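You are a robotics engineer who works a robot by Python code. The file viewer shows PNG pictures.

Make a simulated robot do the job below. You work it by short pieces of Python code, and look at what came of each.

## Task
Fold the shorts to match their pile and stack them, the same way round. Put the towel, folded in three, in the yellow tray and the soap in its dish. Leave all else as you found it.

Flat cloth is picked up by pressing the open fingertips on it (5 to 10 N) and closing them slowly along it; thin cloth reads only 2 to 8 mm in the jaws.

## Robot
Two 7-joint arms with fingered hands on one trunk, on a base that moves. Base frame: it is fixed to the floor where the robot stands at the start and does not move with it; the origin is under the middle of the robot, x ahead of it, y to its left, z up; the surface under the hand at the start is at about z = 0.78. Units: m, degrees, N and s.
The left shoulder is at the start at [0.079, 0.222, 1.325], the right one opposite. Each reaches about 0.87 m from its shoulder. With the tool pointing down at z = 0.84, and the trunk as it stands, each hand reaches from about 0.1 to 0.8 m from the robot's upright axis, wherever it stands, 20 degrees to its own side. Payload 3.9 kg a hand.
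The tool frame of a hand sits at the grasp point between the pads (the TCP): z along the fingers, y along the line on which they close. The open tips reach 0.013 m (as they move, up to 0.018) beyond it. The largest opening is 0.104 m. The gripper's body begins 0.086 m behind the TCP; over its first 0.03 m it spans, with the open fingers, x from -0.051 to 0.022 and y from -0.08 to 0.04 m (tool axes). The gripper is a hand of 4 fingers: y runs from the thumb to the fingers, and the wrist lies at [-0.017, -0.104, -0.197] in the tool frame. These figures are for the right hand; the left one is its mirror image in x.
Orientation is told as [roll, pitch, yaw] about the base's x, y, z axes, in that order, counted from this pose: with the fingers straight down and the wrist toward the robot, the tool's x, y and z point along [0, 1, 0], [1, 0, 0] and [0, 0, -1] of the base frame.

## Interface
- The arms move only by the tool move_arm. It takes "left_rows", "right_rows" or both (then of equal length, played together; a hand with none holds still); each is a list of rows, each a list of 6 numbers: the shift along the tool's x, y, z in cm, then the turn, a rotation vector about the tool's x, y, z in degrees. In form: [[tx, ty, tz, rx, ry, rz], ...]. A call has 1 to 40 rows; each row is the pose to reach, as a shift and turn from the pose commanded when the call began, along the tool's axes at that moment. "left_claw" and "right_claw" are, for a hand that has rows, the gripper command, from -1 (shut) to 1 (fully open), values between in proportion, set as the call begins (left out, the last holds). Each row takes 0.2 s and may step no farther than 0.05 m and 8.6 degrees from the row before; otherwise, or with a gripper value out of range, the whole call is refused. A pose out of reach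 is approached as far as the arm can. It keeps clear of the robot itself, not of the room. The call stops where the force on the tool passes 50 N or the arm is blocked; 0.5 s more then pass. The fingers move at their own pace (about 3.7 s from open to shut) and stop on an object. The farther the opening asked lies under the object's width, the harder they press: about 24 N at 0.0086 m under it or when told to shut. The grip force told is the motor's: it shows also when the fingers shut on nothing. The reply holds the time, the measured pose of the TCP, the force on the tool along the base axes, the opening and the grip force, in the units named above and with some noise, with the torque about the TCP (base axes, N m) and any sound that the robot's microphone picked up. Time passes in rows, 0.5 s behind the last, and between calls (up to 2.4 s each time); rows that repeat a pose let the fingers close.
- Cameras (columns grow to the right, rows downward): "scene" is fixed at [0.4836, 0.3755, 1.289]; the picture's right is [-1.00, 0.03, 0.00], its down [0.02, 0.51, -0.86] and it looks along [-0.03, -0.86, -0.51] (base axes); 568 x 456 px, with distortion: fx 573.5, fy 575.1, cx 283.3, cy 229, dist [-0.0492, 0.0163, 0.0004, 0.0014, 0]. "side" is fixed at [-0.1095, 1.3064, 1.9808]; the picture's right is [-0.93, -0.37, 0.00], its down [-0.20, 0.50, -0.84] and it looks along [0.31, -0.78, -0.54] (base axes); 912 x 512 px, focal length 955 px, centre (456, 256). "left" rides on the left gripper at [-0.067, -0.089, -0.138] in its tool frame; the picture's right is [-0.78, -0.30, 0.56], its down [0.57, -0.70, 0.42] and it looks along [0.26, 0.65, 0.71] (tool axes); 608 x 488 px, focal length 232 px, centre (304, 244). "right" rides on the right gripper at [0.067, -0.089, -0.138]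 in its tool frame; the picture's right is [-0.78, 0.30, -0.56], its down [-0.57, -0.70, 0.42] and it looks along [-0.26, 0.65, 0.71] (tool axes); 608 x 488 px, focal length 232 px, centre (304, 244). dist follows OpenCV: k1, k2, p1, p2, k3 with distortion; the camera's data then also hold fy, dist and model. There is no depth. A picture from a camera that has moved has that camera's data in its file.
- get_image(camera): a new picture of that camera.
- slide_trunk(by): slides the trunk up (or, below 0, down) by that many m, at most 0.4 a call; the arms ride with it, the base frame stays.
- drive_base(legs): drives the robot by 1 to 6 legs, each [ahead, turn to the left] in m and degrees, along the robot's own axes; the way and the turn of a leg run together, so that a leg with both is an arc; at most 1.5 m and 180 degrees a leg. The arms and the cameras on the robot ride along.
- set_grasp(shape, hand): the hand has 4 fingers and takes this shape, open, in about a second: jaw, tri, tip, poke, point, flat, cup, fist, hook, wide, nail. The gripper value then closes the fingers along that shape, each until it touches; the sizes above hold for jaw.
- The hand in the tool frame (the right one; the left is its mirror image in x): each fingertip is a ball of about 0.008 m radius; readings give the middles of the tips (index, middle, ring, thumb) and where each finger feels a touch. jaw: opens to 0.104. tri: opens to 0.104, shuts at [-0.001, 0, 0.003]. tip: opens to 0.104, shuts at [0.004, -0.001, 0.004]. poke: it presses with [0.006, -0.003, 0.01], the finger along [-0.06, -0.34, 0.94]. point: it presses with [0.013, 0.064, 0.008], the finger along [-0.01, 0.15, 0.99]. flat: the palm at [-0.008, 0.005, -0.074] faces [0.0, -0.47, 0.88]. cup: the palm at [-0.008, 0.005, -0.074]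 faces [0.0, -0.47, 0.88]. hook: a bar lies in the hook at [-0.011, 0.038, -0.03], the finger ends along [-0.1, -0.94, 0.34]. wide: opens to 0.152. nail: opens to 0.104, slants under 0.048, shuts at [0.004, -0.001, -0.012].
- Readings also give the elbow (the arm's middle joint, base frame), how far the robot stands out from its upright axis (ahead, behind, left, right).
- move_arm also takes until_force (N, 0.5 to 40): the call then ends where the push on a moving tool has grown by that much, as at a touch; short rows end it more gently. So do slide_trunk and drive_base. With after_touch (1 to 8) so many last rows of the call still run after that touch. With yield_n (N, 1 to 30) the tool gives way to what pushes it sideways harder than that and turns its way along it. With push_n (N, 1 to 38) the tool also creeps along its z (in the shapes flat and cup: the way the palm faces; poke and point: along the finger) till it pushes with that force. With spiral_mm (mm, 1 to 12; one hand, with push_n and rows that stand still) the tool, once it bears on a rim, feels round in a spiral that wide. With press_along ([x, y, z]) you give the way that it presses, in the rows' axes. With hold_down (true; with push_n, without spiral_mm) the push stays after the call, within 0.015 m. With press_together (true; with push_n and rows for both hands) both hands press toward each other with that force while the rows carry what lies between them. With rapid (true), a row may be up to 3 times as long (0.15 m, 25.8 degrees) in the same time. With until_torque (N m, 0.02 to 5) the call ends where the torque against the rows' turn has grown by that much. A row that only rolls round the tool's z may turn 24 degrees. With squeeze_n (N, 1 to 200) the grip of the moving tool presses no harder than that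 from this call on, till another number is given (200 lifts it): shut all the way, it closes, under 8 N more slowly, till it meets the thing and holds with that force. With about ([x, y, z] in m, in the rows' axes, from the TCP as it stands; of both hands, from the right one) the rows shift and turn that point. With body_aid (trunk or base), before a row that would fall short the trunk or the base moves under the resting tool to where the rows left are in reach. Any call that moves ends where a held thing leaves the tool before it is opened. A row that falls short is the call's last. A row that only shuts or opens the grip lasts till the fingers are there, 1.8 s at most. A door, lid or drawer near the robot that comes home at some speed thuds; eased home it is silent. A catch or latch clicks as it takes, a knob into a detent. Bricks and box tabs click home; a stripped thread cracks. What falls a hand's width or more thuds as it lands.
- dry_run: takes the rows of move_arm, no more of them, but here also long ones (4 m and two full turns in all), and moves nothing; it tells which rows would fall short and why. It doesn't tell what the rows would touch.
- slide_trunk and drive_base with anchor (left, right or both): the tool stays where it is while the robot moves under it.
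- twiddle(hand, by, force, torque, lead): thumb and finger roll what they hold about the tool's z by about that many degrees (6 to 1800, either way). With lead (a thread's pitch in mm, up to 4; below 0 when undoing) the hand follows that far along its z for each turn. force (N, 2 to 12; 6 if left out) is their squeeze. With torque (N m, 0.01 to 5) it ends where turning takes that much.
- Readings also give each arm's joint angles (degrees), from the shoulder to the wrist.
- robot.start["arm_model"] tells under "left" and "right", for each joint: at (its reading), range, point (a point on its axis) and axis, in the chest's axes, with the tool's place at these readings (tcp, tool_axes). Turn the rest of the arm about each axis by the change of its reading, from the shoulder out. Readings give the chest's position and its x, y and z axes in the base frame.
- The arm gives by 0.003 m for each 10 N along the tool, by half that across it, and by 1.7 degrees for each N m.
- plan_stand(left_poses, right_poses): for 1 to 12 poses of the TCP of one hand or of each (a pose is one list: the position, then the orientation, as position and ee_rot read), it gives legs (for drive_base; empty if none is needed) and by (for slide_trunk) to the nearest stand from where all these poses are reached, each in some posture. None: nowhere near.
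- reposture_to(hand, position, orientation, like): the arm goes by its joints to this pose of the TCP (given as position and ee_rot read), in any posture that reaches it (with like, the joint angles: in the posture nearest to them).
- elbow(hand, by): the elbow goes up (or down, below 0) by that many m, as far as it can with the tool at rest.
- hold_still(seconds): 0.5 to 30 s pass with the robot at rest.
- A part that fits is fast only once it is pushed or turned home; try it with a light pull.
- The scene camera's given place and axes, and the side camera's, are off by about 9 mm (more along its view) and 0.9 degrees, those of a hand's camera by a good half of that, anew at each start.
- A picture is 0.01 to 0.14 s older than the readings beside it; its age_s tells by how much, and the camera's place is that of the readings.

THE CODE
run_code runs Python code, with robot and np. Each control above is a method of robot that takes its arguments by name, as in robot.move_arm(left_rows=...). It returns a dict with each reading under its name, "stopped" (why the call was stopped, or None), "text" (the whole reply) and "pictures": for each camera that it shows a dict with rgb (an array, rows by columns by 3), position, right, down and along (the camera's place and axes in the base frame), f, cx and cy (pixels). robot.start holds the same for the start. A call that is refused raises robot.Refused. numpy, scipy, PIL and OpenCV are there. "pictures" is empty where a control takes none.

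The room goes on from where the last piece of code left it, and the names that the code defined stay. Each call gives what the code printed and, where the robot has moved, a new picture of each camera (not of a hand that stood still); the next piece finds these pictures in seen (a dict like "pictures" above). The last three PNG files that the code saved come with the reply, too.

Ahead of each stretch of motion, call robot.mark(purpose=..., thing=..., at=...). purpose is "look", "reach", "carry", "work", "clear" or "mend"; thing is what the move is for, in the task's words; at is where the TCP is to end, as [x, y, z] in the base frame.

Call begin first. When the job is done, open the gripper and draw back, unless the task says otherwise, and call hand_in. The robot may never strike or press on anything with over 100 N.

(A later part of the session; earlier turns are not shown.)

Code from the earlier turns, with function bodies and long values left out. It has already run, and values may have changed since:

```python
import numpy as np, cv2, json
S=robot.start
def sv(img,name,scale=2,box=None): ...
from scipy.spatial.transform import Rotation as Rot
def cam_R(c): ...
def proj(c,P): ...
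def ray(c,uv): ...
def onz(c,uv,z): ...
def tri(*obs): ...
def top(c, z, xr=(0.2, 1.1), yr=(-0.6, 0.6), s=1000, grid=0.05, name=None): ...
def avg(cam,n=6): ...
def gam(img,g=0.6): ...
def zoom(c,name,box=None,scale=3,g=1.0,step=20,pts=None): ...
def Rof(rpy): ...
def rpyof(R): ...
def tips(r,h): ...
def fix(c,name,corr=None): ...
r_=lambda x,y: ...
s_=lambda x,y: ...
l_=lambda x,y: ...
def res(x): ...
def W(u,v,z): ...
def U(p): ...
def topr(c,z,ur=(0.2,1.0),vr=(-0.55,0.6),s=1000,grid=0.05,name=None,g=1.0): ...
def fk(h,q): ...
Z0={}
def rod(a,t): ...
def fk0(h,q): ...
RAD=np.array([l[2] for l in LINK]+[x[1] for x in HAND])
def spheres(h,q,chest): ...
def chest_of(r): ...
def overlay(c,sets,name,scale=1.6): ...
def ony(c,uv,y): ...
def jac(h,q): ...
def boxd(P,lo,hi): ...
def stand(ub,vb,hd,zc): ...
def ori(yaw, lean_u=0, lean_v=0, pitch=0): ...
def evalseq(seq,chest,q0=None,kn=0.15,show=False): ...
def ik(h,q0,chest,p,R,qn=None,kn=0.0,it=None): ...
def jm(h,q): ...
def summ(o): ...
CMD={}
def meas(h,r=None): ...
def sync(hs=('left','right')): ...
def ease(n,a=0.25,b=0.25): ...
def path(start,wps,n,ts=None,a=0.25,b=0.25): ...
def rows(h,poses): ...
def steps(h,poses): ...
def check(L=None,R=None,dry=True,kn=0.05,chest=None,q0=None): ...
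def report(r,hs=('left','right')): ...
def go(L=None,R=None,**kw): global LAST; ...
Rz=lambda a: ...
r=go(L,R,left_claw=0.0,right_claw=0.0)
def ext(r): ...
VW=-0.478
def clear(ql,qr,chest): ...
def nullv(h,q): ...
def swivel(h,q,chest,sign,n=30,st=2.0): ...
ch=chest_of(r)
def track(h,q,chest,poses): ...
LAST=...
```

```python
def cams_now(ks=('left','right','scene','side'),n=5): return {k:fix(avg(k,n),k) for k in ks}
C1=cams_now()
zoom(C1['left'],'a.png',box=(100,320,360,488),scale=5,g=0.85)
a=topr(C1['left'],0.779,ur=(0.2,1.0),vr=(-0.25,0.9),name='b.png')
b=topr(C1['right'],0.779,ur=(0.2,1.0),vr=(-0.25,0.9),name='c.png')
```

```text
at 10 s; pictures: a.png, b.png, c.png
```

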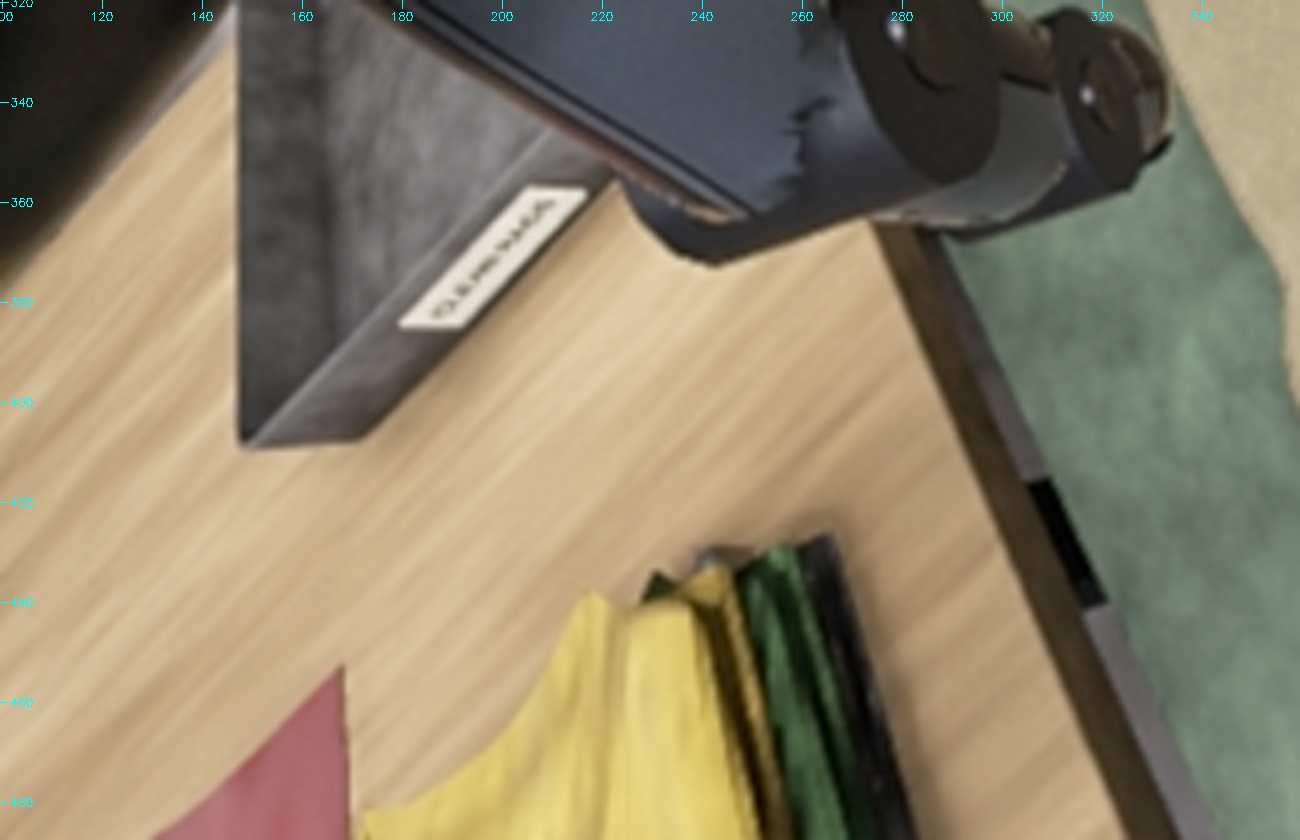

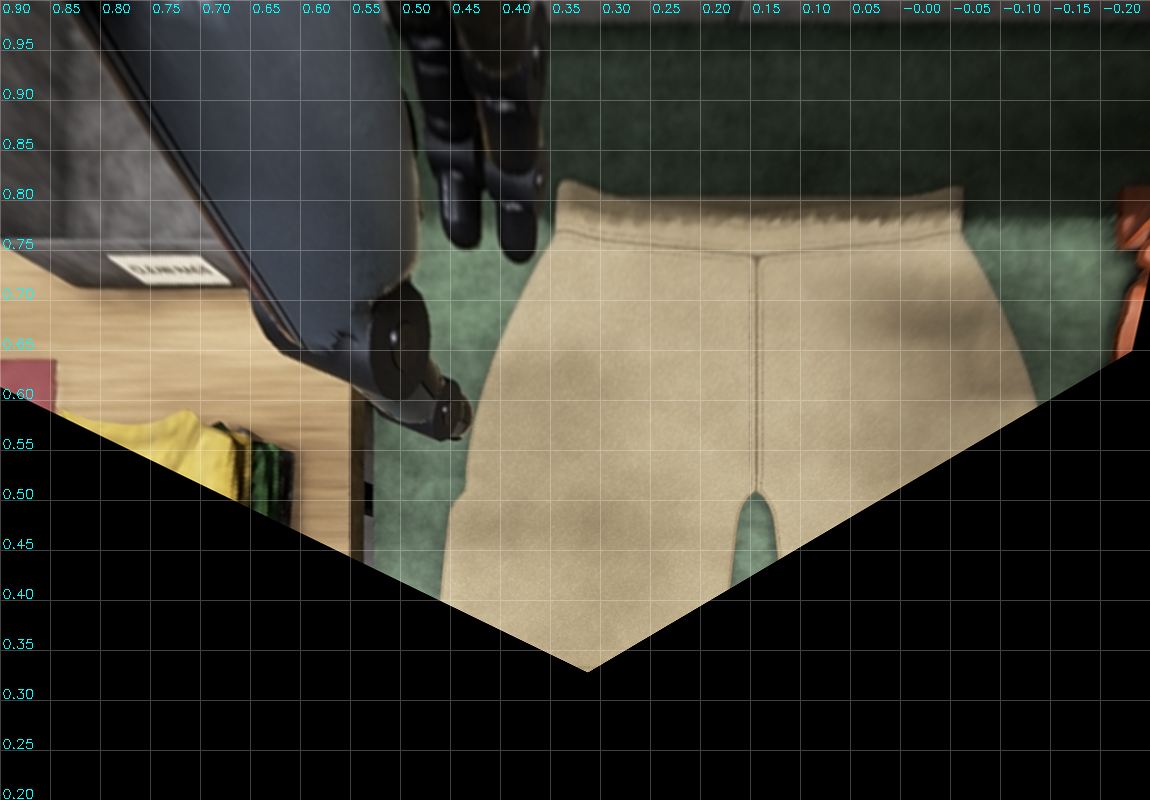

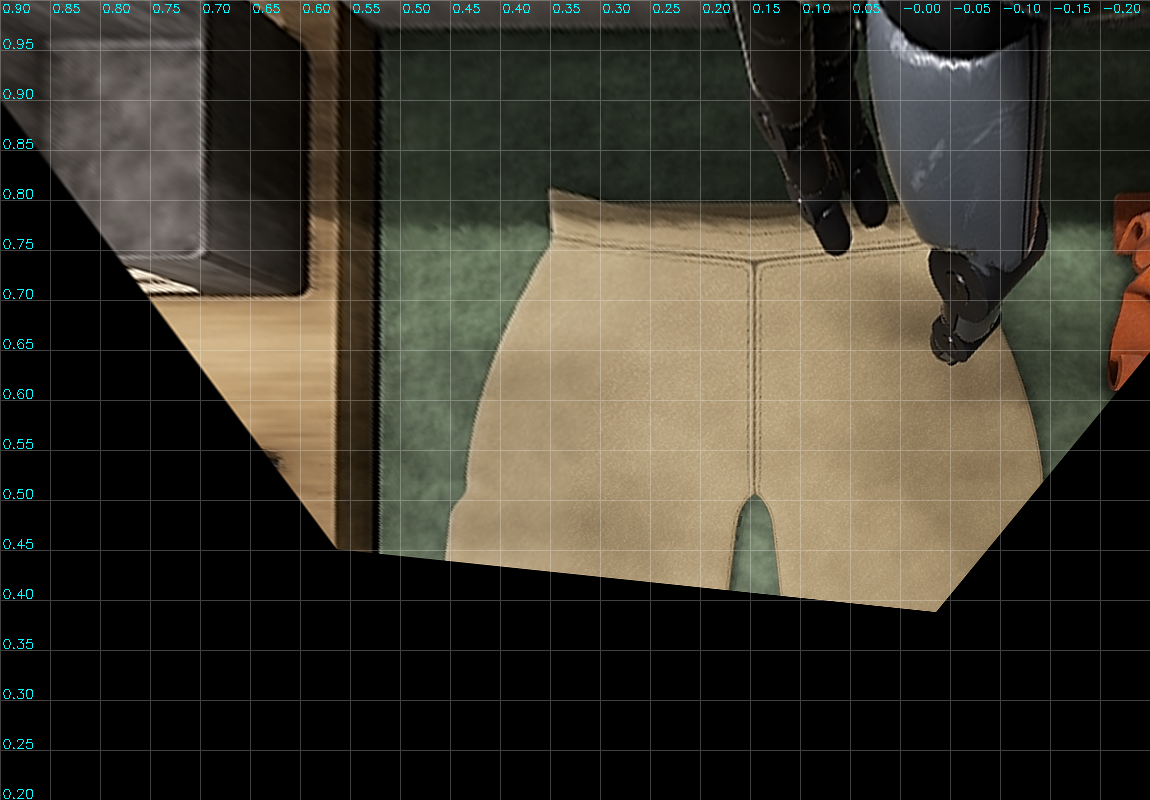

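```python
def trackl(h,q,chest,poses,drift=0.0):
    q=np.array(q,float);out=[];lim=Z0[h]['lim'].astype(float)
    for p,R in poses:
        for k in range(5):
            pp,RR,J=jac(h,q);e=np.r_[chest[0].T@(p-chest[1])-pp,0.2*Rot.from_matrix(chest[0].T@R@RR.T).as_rotvec()]
            dq=np.degrees(J.T@np.linalg.solve(J@J.T+3e-4*np.eye(6),e))
            v=np.linalg.svd(J)[2][-1]
            z=np.maximum(0,10-(q-lim[:,0]))-np.maximum(0,10-(lim[:,1]-q))
            if k<3: dq=dq+v*(v@z)*0.5
            if k==0 and drift: dq=dq+v*v[1]*drift
            q=np.clip(q+dq*min(1,10/abs(dq).max()),lim[:,0]+1,lim[:,1]-1)
        pp,RR,J=jac(h,q);e=np.r_[chest[0].T@(p-chest[1])-pp,0.2*Rot.from_matrix(chest[0].T@R@RR.T).as_rotvec()]
        out.append((q.copy(),np.linalg.norm(e)))
    return out
def sim(L=None,R=None,chest=None,q0=None,drift=1.0,every=0):
    chest=chest or chest_of(LAST);q0=q0 or (LAST['left_joint angles'],LAST['right_joint angles']);n=len(L or R)
    a=trackl('left',q0[0],chest,L,drift) if L else [(np.array(q0[0]),0)]*n
    b=trackl('right',q0[1],chest,R,drift) if R else [(np.array(q0[1]),0)]*n
    cs=[clear(x[0],y[0],chest) for x,y in zip(a,b)]
    if every:
        for i in range(0,n,every): print(i,a[i][0].round().astype(int),b[i][0].round().astype(int),'e %.3f %.3f'%(a[i][1],b[i][1]),{k:round(v,3) for k,v in cs[i].items() if v<0.05})
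    print('err %.3f %.3f'%(max(x[1] for x in a),max(x[1] for x in b)),'margin %d %d'%(min(jm('left',x[0]) for x in a),min(jm('right',x[0]) for x in b)),
      {k:(round(min(c[k] for c in cs),3),int(np.argmin([c[k] for c in cs]))) for k in cs[0] if min(c[k] for c in cs)<0.06},a[-1][0].round().astype(int),b[-1][0].round().astype(int))
    return a[-1][0],b[-1][0]
ZT=0.776
def foldpaths(l0,r0,n=30):
    L=path(l0,[(W(0.355,0.315,ZT+0.12),ori(-86)),(W(0.37,0.16,ZT+0.205),ori(-98)),(W(0.362,0.02,ZT+0.15),ori(-100)),(W(0.347,-0.098,ZT+0.03),ori(-98))],n,ts=[0.25,0.5,0.74,1],a=0.2,b=0.25)
    R=path(r0,[(W(0.768,0.235,ZT+0.06),ori(78,0,pitch=16)),(W(0.765,0.15,ZT+0.10),ori(86,8,pitch=33)),(W(0.768,0.078,ZT+0.08),ori(92,8,pitch=33)),(W(0.772,0.02,ZT+0.028),ori(96,8,pitch=25))],n,ts=[0.25,0.5,0.74,1],a=0.2,b=0.25)
    return L,R
for dz in(-0.06,-0.09,-0.12):
    print('trunk',dz)
    ch=chest_of(LAST);ch=(ch[0],ch[1]+[0,0,dz]);l=(CMD['left'][0]+[0,0,dz],CMD['left'][1]);rr=(CMD['right'][0]+[0,0,dz],CMD['right'][1])
    L=path(l,[(W(0.345,0.421,ZT+0.015),ori(-82))],20);R=path(rr,[(W(0.69,0.18,0.83),ori(60)),(W(0.772,0.303,ZT+0.015),ori(72))],20)
    q=sim(L,R,ch)
    L,R=foldpaths((W(0.345,0.398,ZT+0.015),ori(-82)),(W(0.765,0.28,ZT+0.015),ori(72)))
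    q=sim(L,R,ch,q,every=4 if dz==-0.09 else 0)
print([round(float(np.linalg.norm(a[0]-b[0])),3) for a,b in zip(L,R)])
```

```text
trunk -0.06
err 0.000 0.000 margin 20 8 {'Rshelf': (0.022, 6)} [  8  56 -36 112  84 -69 -75] [ 53  10 -30  32  60 -46 -40]
err 0.000 0.000 margin 7 28 {'Lbody': (0.032, 23), 'Rshelf': (0.021, 14)} [ 37  -5 -90  91  49 -57 -23] [  31   38   -8   42  103  -78 -106]
trunk -0.09
err 0.000 0.000 margin 19 8 {'Rshelf': (0.029, 6)} [  7  58 -32 117  86 -72 -73] [ 49  13 -30  44  55 -51 -32]
0 [  7  57 -34 120  83 -71 -69] [ 43  17 -29  55  53 -53 -30] e 0.000 0.000 {}
4 [  9  59 -34 128  84 -72 -61] [ 38  22 -26  64  59 -53 -35] e 0.000 0.000 {'Rshelf': 0.047}
8 [ 17  56 -37 136  84 -77 -48] [ 31  28 -19  73  73 -53 -48] e 0.000 0.000 {'Rshelf': 0.031}
12 [ 34  42 -46 138  83 -83 -34] [ 22  32  -8  79  92 -57 -72] e 0.000 0.000 {'Rshelf': 0.024}
16 [ 43  28 -59 133  75 -81 -25] [ 21  36  -3  75 101 -65 -83] e 0.000 0.000 {'Rshelf': 0.024}
20 [ 45  14 -72 122  63 -74 -21] [ 23  39  -2  66 106 -73 -91] e 0.000 0.000 {'Rshelf': 0.038}
24 [ 44   3 -83 108  55 -66 -19] [ 25  41  -4  57 106 -77 -97] e 0.000 0.000 {'Lbody': 0.022}
28 [ 41  -4 -89  96  51 -59 -19] [ 27  41  -7  53 104 -77 -99] e 0.000 0.000 {'Lbody': 0.046}
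err 0.000 0.000 margin 5 37 {'Lbody': (0.022, 24), 'Rshelf': (0.023, 14)} [ 41  -4 -89  96  50 -59 -19] [ 27  41  -7  53 104 -77 -99]
trunk -0.12
err 0.000 0.000 margin 18 7 {'Rshelf': (0.037, 7)} [  6  59 -29 120  87 -74 -70] [ 48  16 -30  52  53 -55 -28]
err 0.000 0.000 margin 3 37 {'arms': (0.058, 24), 'Lbody': (0.014, 25), 'Rshelf': (0.025, 15)} [ 46  -3 -88 100  53 -60 -15] [ 24  44  -5  61 104 -77 -94]
[0.436, 0.436, 0.435, 0.434, 0.432, 0.43, 0.428, 0.426, 0.424, 0.42, 0.417, 0.413, 0.41, 0.409, 0.409, 0.409, 0.41, 0.411, 0.412, 0.414, 0.417, 0.419, 0.423, 0.426, 0.43, 0.433, 0.436, 0.439, 0.441, 0.441]
at 10 s; pictures: none, as the robot has not moved
```

```python
def leaned(r): return [l for l in r['text'].split('\n') if 'lean' in l or 'sound' in l or 'heard' in l]
robot.mark(purpose='reach',thing='shorts',at=W(0.345,0.421,0.79).tolist())
LAST=robot.slide_trunk(by=-0.08);sync();report(LAST)
L=path(CMD['left'],[(W(0.345,0.421,ZT+0.045),ori(-82))],18);R=path(CMD['right'],[(W(0.69,0.18,0.832),ori(60)),(W(0.768,0.298,ZT+0.04),ori(72))],18)
print(steps('left',L),steps('right',R));sim(L,R)
d=robot.dry_run(left_rows=rows('left',L),right_rows=rows('right',R));print(d['text'])
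if 'every row is in reach' in d['text']:
    r=go(L,R);print(leaned(r))
```

```text
t 11.1 stopped: None | base [0.0764, 0.092, 29.9] chest [0.085 0.085 1.242] hd 24.7
left uvz [0.5148 0.36   0.9264] rpy [  0.   -0.3 -13.7] F [0.0, 0.2, 0.0] gap 0.0516 grip 0.0 q [ 14  29 -32 123  28 -78  11] elbow [0.1  0.47 1.  ]
right uvz [ 0.5835 -0.0025  0.8912] rpy [ 0.3  0.8 38. ] F [0.0, 0.1, 0.0] gap 0.052 grip 0.0 q [-21  24  -2 136  24 -76   1] elbow [ 0.21 -0.23  0.99]
{}
['stops so far: 1']
(np.float64(0.0142), np.float64(4.6)) (np.float64(0.0247), np.float64(2.5))
err 0.000 0.000 margin 18 8 {'Rshelf': (0.031, 6)} [  6  58 -29 119  87 -74 -71] [ 46  15 -29  52  52 -54 -29]
every row is in reach
left fingertips at the last pose, as now bent (base frame): [[0.304, 0.415, 0.816], [0.325, 0.419, 0.816], [0.345, 0.424, 0.82], [0.299, 0.483, 0.817]]
right fingertips at the last pose, as now bent (base frame): [[0.736, 0.4, 0.812], [0.757, 0.396, 0.812], [0.777, 0.391, 0.816], [0.731, 0.331, 0.813]]
t 15.1 stopped: None | base [0.0764, 0.092, 29.9] chest [0.085 0.085 1.242] hd 24.7
left uvz [0.3453 0.4211 0.8206] rpy [  0.    0.  -82.2] F [0.0, 0.1, -0.1] gap 0.0516 grip 0.1 q [  3  53 -25 119  83 -79 -72] elbow [-0.    0.54  1.06]
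right uvz [0.7686 0.2968 0.8156] rpy [ 0.2  0.2 71.8] F [0.3, 0.1, 0.1] gap 0.052 grip 0.0 q [ 46  13 -24  51  48 -56 -30] elbow [ 0.47 -0.    1.06]
{'Rshelf': 0.037}
["left joints allow a turn about the tool's z of: [190.0, -130.0]", "right joints allow a turn about the tool's z of: [100.0, -10.0]", 'stops so far: 1']
[]
at 15 s; pictures: scene, right, left, side
```

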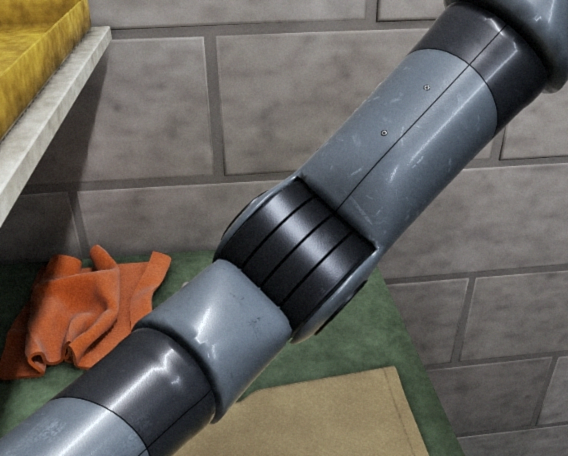

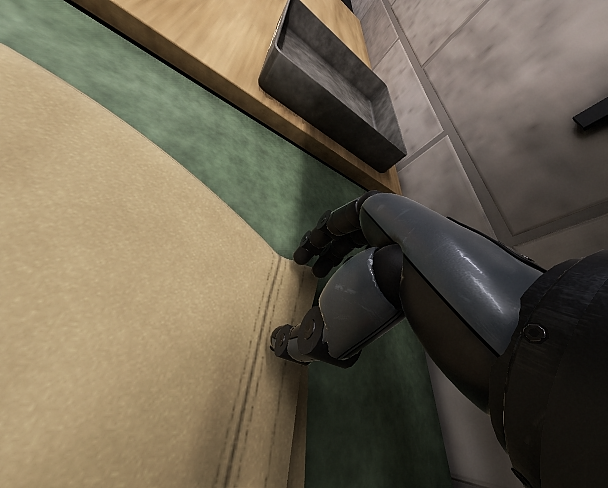

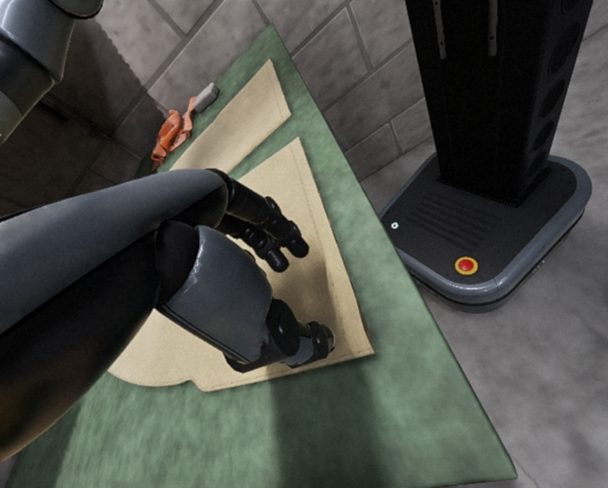

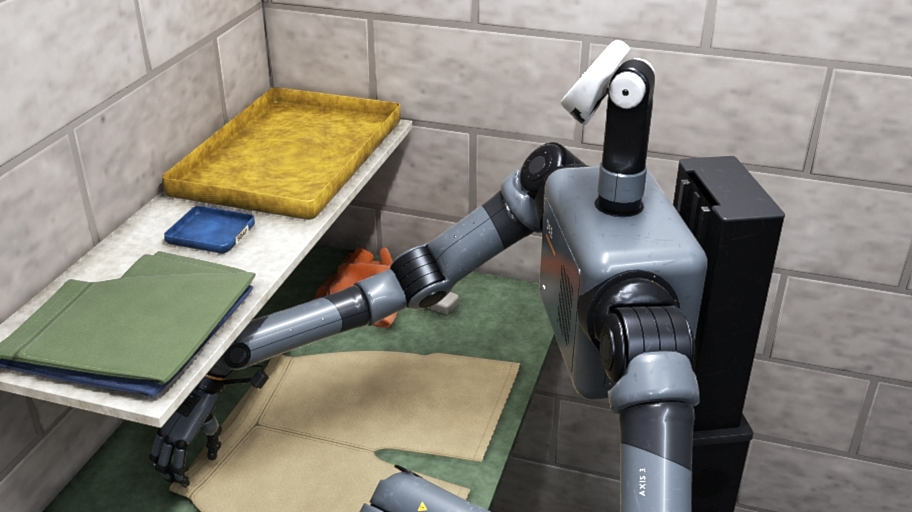

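```python
C2=cams_now(('left','right','side'))
topr(C2['left'],0.779,ur=(0.2,0.6),vr=(0.1,0.6),s=2000,name='a.png')
topr(C2['right'],0.779,ur=(0.6,0.9),vr=(0.1,0.5),s=2500,name='b.png',g=0.8)
zoom(C2['side'],'c.png',box=(120,390,300,512),scale=6,pts=tips(LAST,'right'))
print(U(tips(LAST,'left')).round(3),U(tips(LAST,'right')).round(3))
```

```text
[[0.339 0.386 0.816]
 [0.361 0.389 0.817]
 [0.382 0.391 0.821]
 [0.341 0.455 0.818]] [[0.77  0.333 0.811]
 [0.789 0.326 0.811]
 [0.81  0.318 0.816]
 [0.758 0.264 0.813]]
at 15 s; pictures: a.png, b.png, c.png
```

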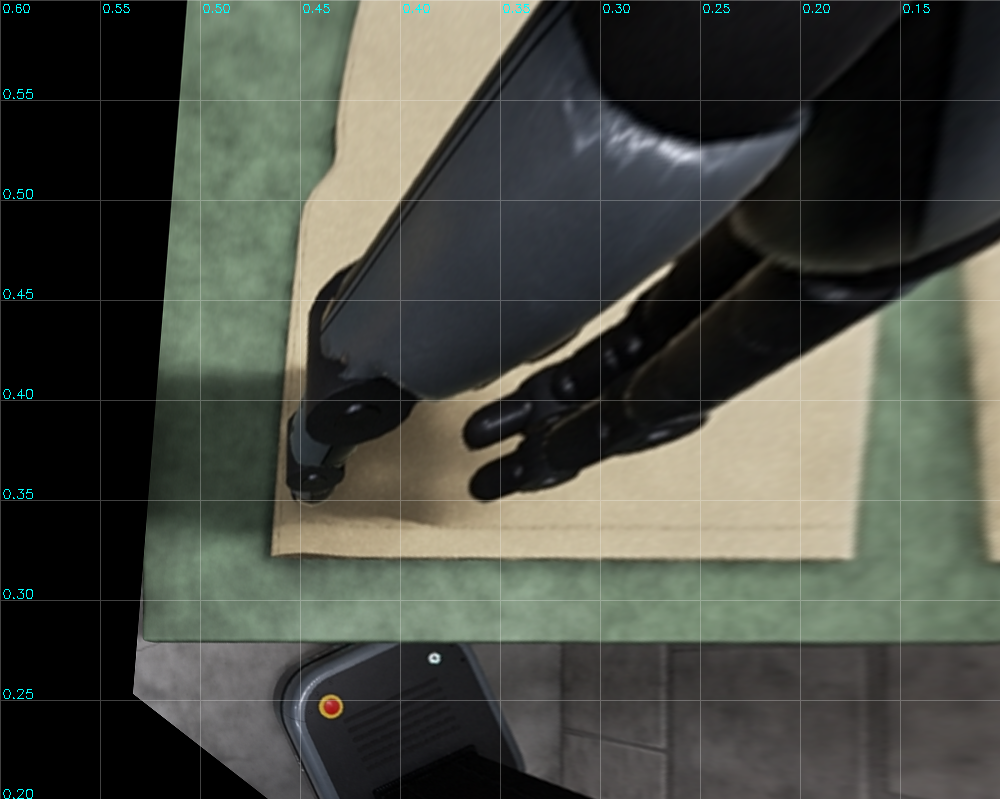

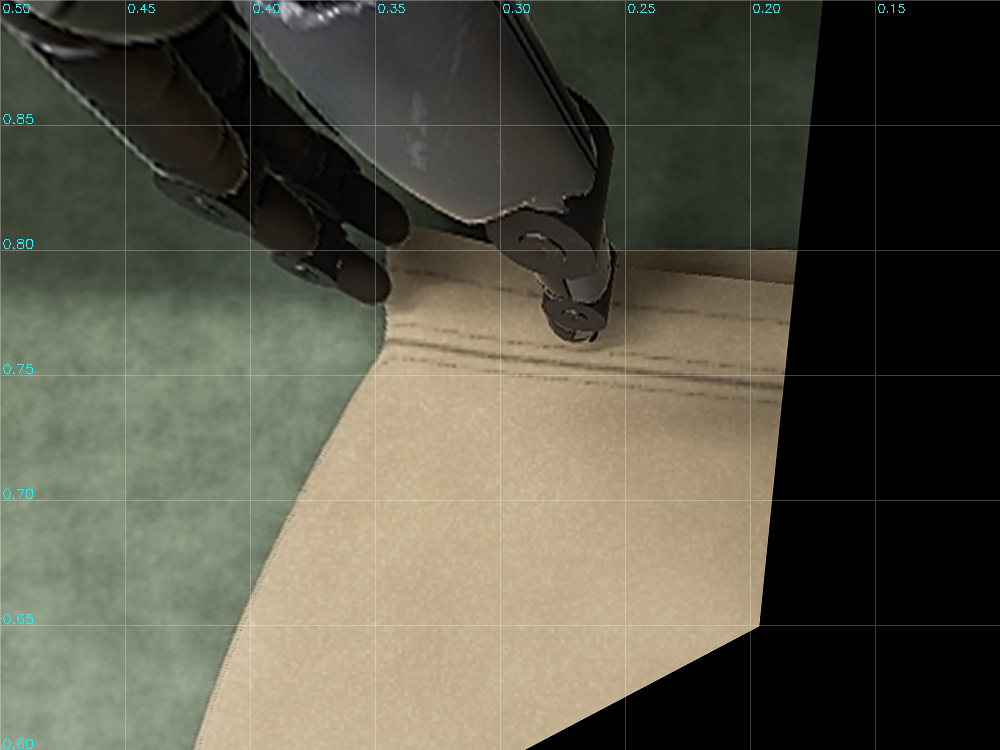

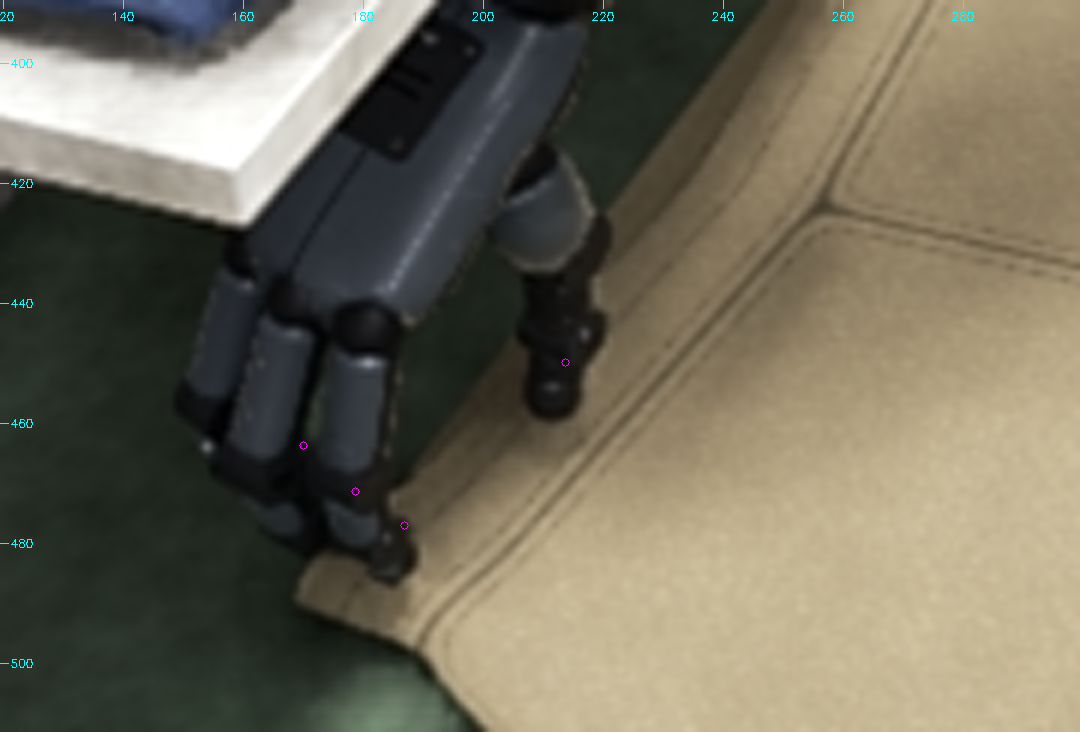

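```python
L=path(CMD['left'],[(W(0.348,0.420,0.809),ori(-82))],3);R=path(CMD['right'],[(W(0.772,0.300,0.812),ori(72))],3)
L+=[L[-1]]*8;R+=[R[-1]]*8
r=go(L,R,push_n=7);print(r['text'])
```

```text
t 17.5 stopped: None | base [0.0764, 0.092, 29.9] chest [0.083 0.084 1.243] hd 24.7
left uvz [0.3483 0.4195 0.7943] rpy [  0.2  -0.2 -82.1] F [0.5, 1.3, 6.4] gap 0.0514 grip 0.1 q [  3  51 -27 115  81 -77 -74] elbow [0.   0.53 1.05]
right uvz [0.7716 0.3001 0.7944] rpy [-0.1 -0.1 72.1] F [-0.3, 0.2, 7.2] gap 0.052 grip 0.0 q [ 49  11 -24  42  51 -51 -36] elbow [0.47 0.01 1.08]
{'Rshelf': 0.046}
['left_mean force: [0.11, 0.8, 4.06]', 'right_mean force: [-0.3, 0.09, 3.38]', "left joints allow a turn about the tool's z of: [190.0, -120.0]", "right joints allow a turn about the tool's z of: [90.0, -10.0]", 'stops so far: 1']
t: 17.5
left_position: [0.3096, 0.4488, 0.7943]
left_ee_rot: [0.2, -0.2, -77.0]
left_contact_force: [0.5, 1.3, 6.4]
left_mean force: [0.11, 0.8, 4.06]
left_torque: [-0.2, 0.0, 0.01]
left_finger_gap: 0.0514
left_finger_force: 0.1
left_shape: jaw
left_fingertips: [[-0.0096, 0.0339, 0.0047], [0.0111, 0.033, 0.0047], [0.0323, 0.0345, -0.0008], [0.0004, -0.0345, 0.0036]]
left_joint angles: [3.3, 50.8, -27.4, 114.8, 81.1, -77.2, -74.2]
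left_elbow: [-0.0439, 0.5279, 1.0509]
right_position: [0.7419, 0.3675, 0.7944]
right_ee_rot: [-0.1, -0.1, 77.2]
right_contact_force: [-0.3, 0.2, 7.2]
right_mean force: [-0.3, 0.09, 3.38]
right_torque: [-0.12, 0.03, -0.03]
right_finger_gap: 0.052
right_finger_force: 0.0
right_shape: jaw
right_fingertips: [[0.0102, 0.0344, 0.0048], [-0.0103, 0.0341, 0.004], [-0.0325, 0.0331, -0.0005], [-0.0001, -0.035, 0.0032]]
right_joint angles: [48.8, 10.6, -24.4, 42.0, 50.7, -51.4, -35.5]
right_elbow: [0.4661, 0.054, 1.0759]
left joints allow a turn about the tool's z of: [190.0, -120.0]
right joints allow a turn about the tool's z of: [90.0, -10.0]
trunk travel left (down, up): [-0.696, 0.244]
robot x, y, heading: [0.0764, 0.092, 29.9]
stands out: [0.79, 0.24, 0.52, 0.3]
chest position: [0.0754, 0.0912, 1.2426]
chest axes: [[0.8675, 0.4975, 0.0015], [-0.4975, 0.8675, -0.0002], [-0.0014, -0.0006, 1.0]]
stops so far: 1
at 18 s; pictures: scene, right, left, side
```

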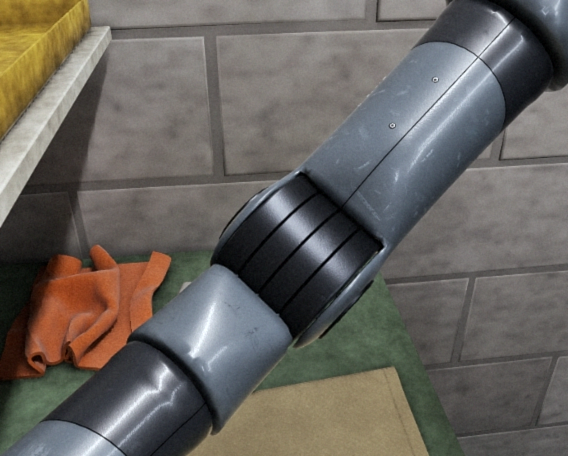

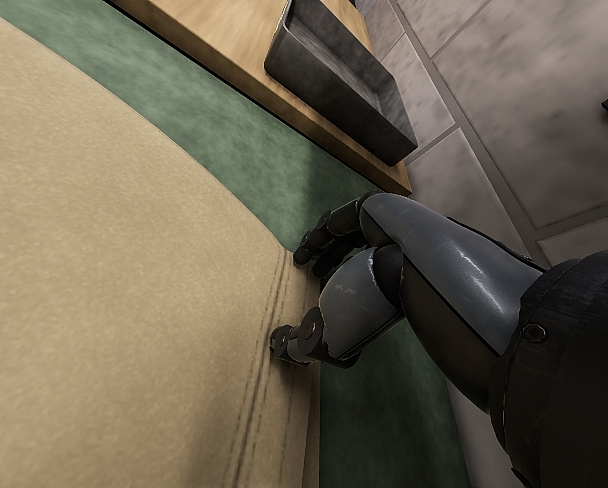

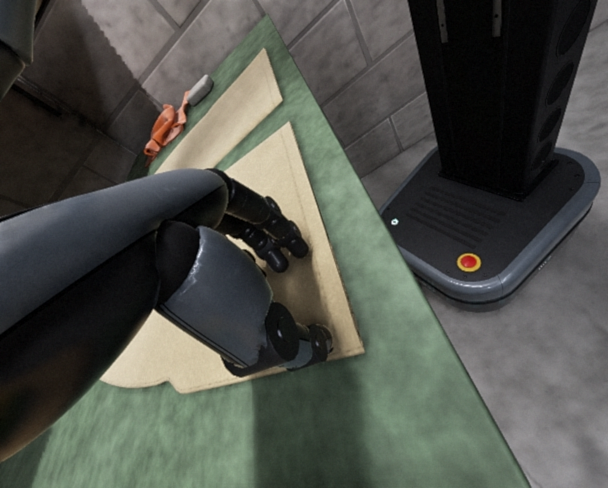

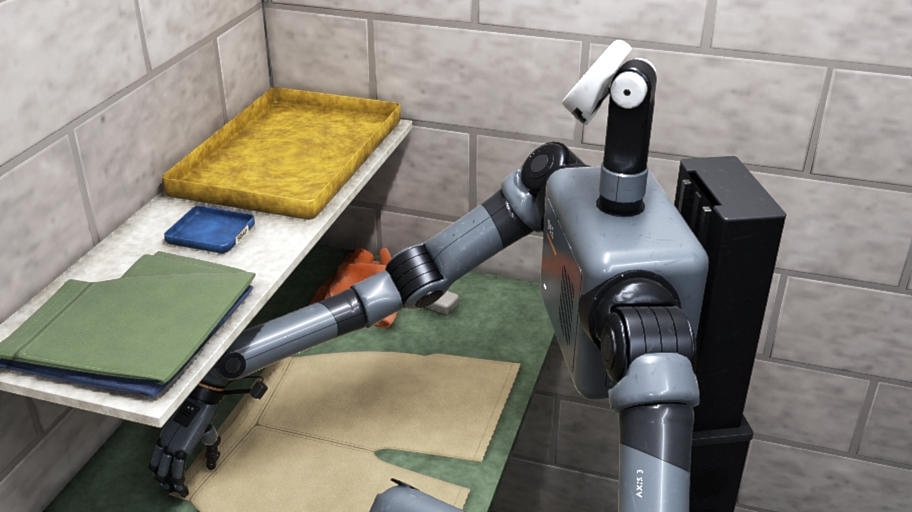

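```python
def pinch_rows(h,Rn,shift_y,n=9,hold=4):
    p,R=CMD[h];d=R[:,1].copy();d[2]=0;d/=np.linalg.norm(d)
    ps=[(p+d*shift_y*(i+1)/n,Rn) for i in range(n)];return ps+[ps[-1]]*hold
robot.mark(purpose='work',thing='shorts',at=W(0.348,0.398,0.794).tolist())
L=pinch_rows('left',ori(-82,pitch=1.3),0.02);R=pinch_rows('right',ori(72,pitch=-0.6),-0.02)
r=go(L,R,push_n=7,left_claw=-1,right_claw=-1)
print([l for l in r['text'].split('\n') if 'tips' in l or 'torque' in l or 'touch' in l])
```

```text
t 20.6 stopped: None | base [0.0764, 0.092, 29.9] chest [0.083 0.084 1.243] hd 24.7
left uvz [0.3517 0.3993 0.7957] rpy [  0.   -1.  -81.7] F [1.3, 0.6, 6.0] gap 0.0 grip 24.1 q [  4  50 -29 116  80 -77 -72] elbow [0.01 0.53 1.05]
right uvz [0.765  0.2809 0.7948] rpy [ 0.2  0.4 72.1] F [-2.5, -1.2, 7.6] gap 0.0 grip 24.0 q [ 44  13 -24  50  49 -55 -33] elbow [ 0.46 -0.01  1.06]
{'Rshelf': 0.054}
['left_mean force: [1.12, -0.42, 7.18]', 'right_mean force: [-1.3, 0.23, 7.48]', "left joints allow a turn about the tool's z of: [200.0, -120.0]", "right joints allow a turn about the tool's z of: [100.0, -10.0]", 'stops so far: 1']
['left_torque: [0.0, 0.03, 0.0]', 'left_fingertips: [[-0.007, 0.0028, 0.0034], [0.0106, 0.0035, 0.0043], [0.0289, 0.0004, 0.001], [0.0007, -0.0121, 0.0024]]', 'right_torque: [-0.06, 0.06, -0.03]', 'right_fingertips: [[0.0068, 0.0043, 0.0035], [-0.0107, 0.0056, 0.004], [-0.0291, -0.0001, 0.0003], [0.0, -0.0145, 0.0029]]']
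at 21 s; pictures: scene, right, left, side
```

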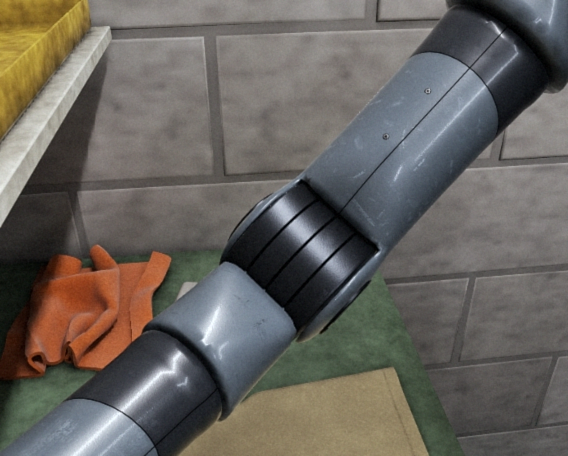

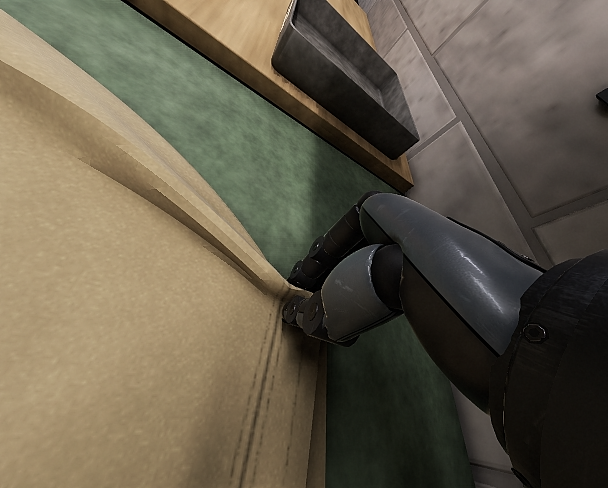

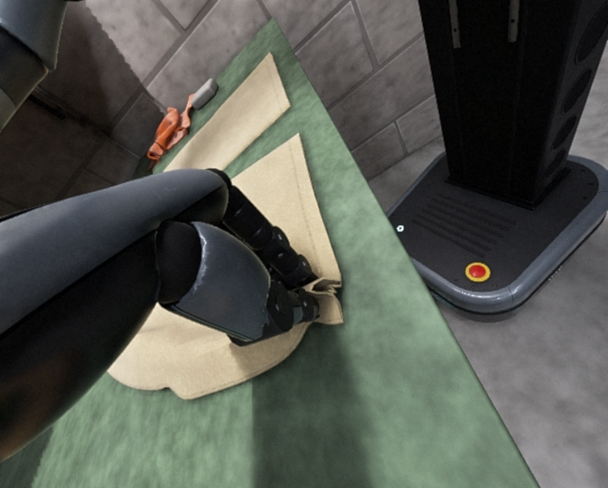

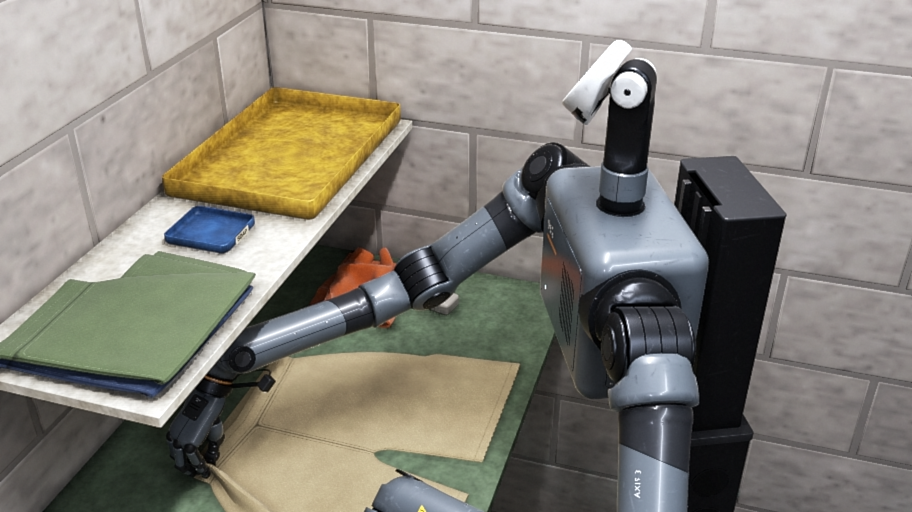

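```python
C3=cams_now(('left','right','side'))
zoom(C3['left'],'a.png',box=(220,220,380,380),scale=6,g=0.7)
zoom(C3['right'],'b.png',box=(210,220,370,380),scale=6,g=0.6)
```

```text
at 21 s; pictures: a.png, b.png
```

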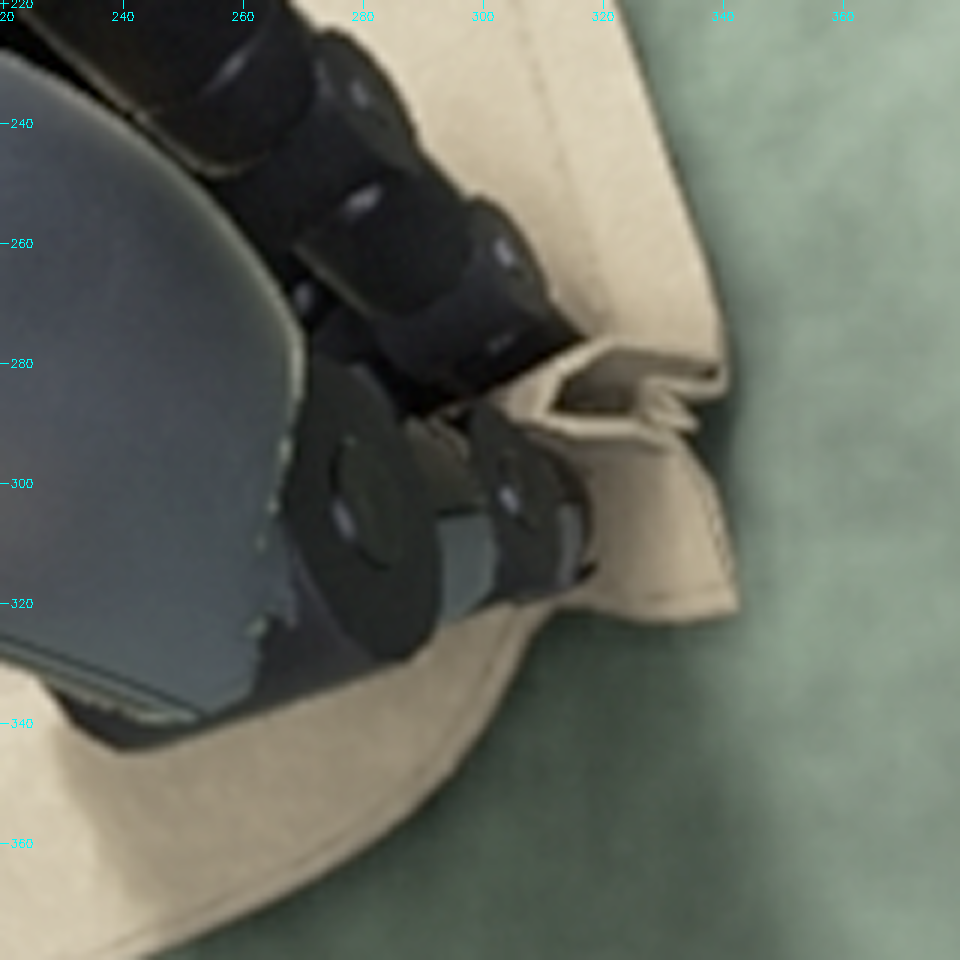

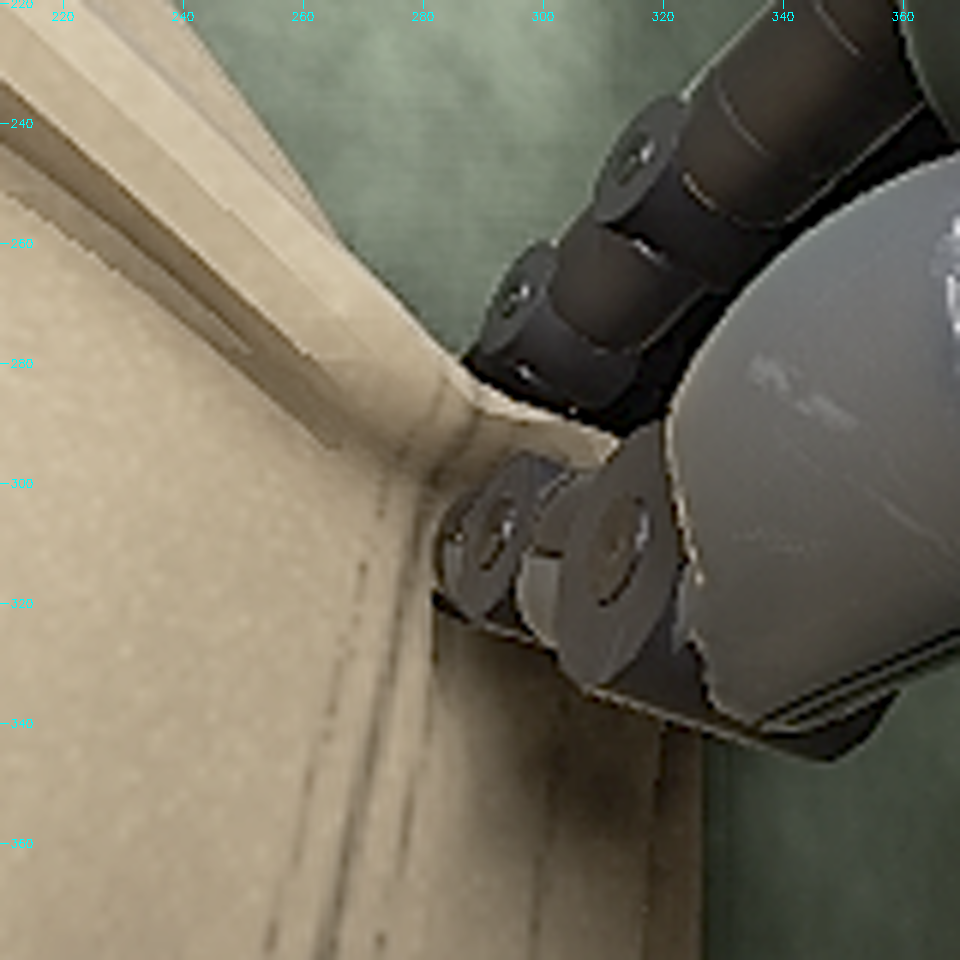

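```python
ZT=0.778
L=path(CMD['left'],[(W(0.352,0.325,ZT+0.115),ori(-86)),(W(0.360,0.17,ZT+0.21),ori(-96))],15,ts=[0.48,1],a=0.3,b=0.25)
R=path(CMD['right'],[(W(0.768,0.24,ZT+0.062),ori(78,0,pitch=16)),(W(0.767,0.155,ZT+0.105),ori(86,6,pitch=34))],15,ts=[0.48,1],a=0.3,b=0.25)
print(steps('left',L),steps('right',R),[round(float(np.linalg.norm(a[0]-b[0])),3) for a,b in zip(L,R)],np.linalg.norm(CMD['left'][0]-CMD['right'][0]));sim(L,R)
d=robot.dry_run(left_rows=rows('left',L),right_rows=rows('right',R));print(d['text'])
if 'every row is in reach' in d['text']:
    robot.mark(purpose='work',thing='shorts',at=W(0.347,-0.098,0.81).tolist())
    r=go(L,R);print(leaned(r))
```

```text
(np.float64(0.0308), np.float64(1.8)) (np.float64(0.0162), np.float64(3.5)) [0.43, 0.43, 0.43, 0.43, 0.429, 0.429, 0.428, 0.428, 0.427, 0.425, 0.424, 0.422, 0.421, 0.421, 0.421] 0.4299384723422643
err 0.000 0.000 margin 3 36 {'Rshelf': (0.017, 12)} [ 32  34 -47 139  77 -89 -30] [ 22  29   0  75  94 -65 -78]
every row is in reach
left fingertips at the last pose, as now bent (base frame): [[0.336, 0.199, 0.981], [0.354, 0.2, 0.981], [0.372, 0.202, 0.984], [0.344, 0.215, 0.982]]
right fingertips at the last pose, as now bent (base frame): [[0.744, 0.228, 0.877], [0.761, 0.23, 0.88], [0.779, 0.223, 0.882], [0.752, 0.213, 0.869]]
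t 24.3 stopped: None | base [0.0764, 0.092, 29.9] chest [0.085 0.085 1.243] hd 24.7
left uvz [0.3592 0.1712 0.9847] rpy [ -0.5  -0.2 -96.1] F [0.5, 0.4, -0.6] gap 0.0 grip 23.9 q [ 29  32 -46 139  76 -92 -31] elbow [0.16 0.49 1.03]
right uvz [0.7676 0.1556 0.8784] rpy [ -7.1 -33.9  89.9] F [-0.7, 0.9, -0.4] gap 0.0 grip 24.0 q [ 22  26   3  74  90 -67 -78] elbow [ 0.42 -0.14  1.02]
{'Rshelf': 0.021}
["left joints allow a turn about the tool's z of: [180.0, -30.0]", "right joints allow a turn about the tool's z of: [90.0, -120.0]", 'stops so far: 1']
[]
at 24 s; pictures: scene, right, left, side
```

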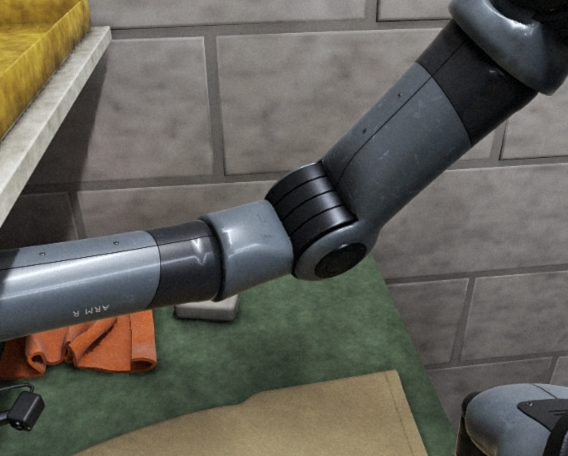

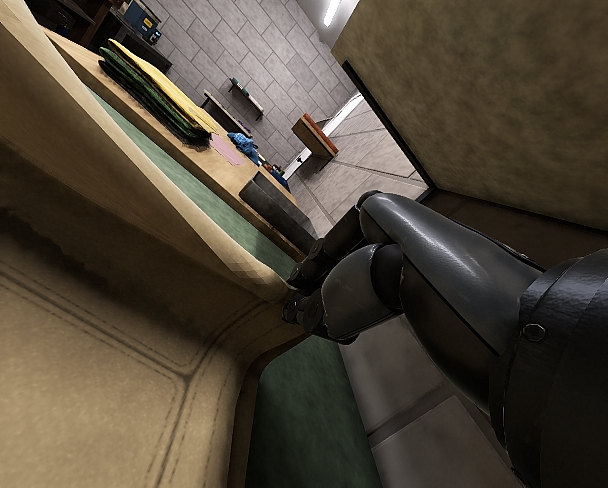

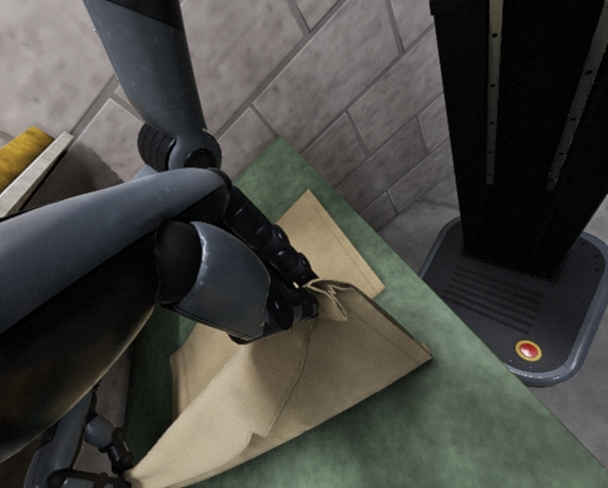

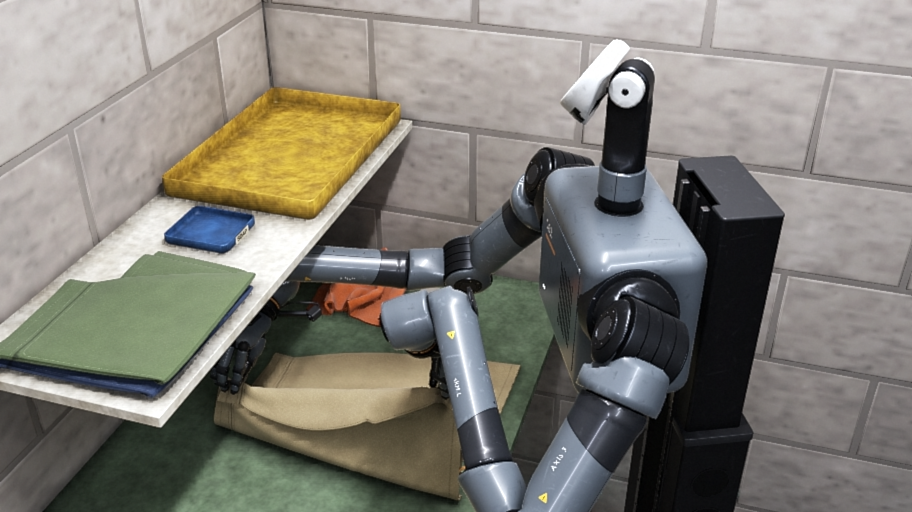

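```python
zoom(avg('right'),'a.png',box=(80,20,280,180),scale=5,g=0.8)
L=path(CMD['left'],[(W(0.356,0.02,ZT+0.15),ori(-99)),(W(0.350,-0.103,ZT+0.032),ori(-98))],16,ts=[0.5,1],a=0.25,b=0.35)
R=path(CMD['right'],[(W(0.768,0.08,ZT+0.08),ori(92,6,pitch=32)),(W(0.766,0.022,ZT+0.032),ori(98,4,pitch=20))],16,ts=[0.5,1],a=0.25,b=0.35)
print(steps('left',L),steps('right',R),[round(float(np.linalg.norm(a[0]-b[0])),3) for a,b in zip(L,R)]);sim(L,R)
d=robot.dry_run(left_rows=rows('left',L),right_rows=rows('right',R));print(d['text'])
if 'every row is in reach' in d['text']:
    r=go(L,R);print(leaned(r))
```

```text
(np.float64(0.0272), np.float64(0.6)) (np.float64(0.0127), np.float64(2.3)) [0.421, 0.42, 0.42, 0.42, 0.42, 0.421, 0.422, 0.422, 0.424, 0.425, 0.427, 0.429, 0.431, 0.433, 0.434, 0.434]
err 0.000 0.000 margin 4 33 {'arms': (0.053, 10), 'Lbody': (0.02, 10), 'Rshelf': (0.018, 0)} [ 34  -6 -86  93  47 -63 -24] [ 28  38  -4  54  94 -81 -93]
every row is in reach
left fingertips at the last pose, as now bent (base frame): [[0.348, -0.074, 0.804], [0.366, -0.074, 0.804], [0.385, -0.072, 0.807], [0.357, -0.06, 0.805]]
right fingertips at the last pose, as now bent (base frame): [[0.753, 0.093, 0.804], [0.77, 0.101, 0.805], [0.789, 0.096, 0.809], [0.765, 0.079, 0.8]]
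t 28.8 stopped: None | base [0.0764, 0.092, 29.9] chest [0.085 0.085 1.243] hd 24.7
left uvz [ 0.3487 -0.1024  0.8076] rpy [ -0.2  -0.2 -98.3] F [1.6, 1.6, 0.8] gap 0.0 grip 23.6 q [ 40  -5 -89  94  51 -58 -21] elbow [0.25 0.32 1.02]
right uvz [0.7665 0.0217 0.8072] rpy [ -4.4 -19.2  99.5] F [-1.3, 0.6, 0.8] gap 0.0 grip 24.5 q [ 28  36   0  54  90 -83 -94] elbow [ 0.46 -0.16  1.05]
{'Lbody': 0.055, 'Rshelf': 0.051}
["left joints allow a turn about the tool's z of: [20.0, -50.0]", "right joints allow a turn about the tool's z of: [90.0, -20.0]", 'stops so far: 1']
[]
at 29 s; pictures: scene, right, left, side, a.png
```

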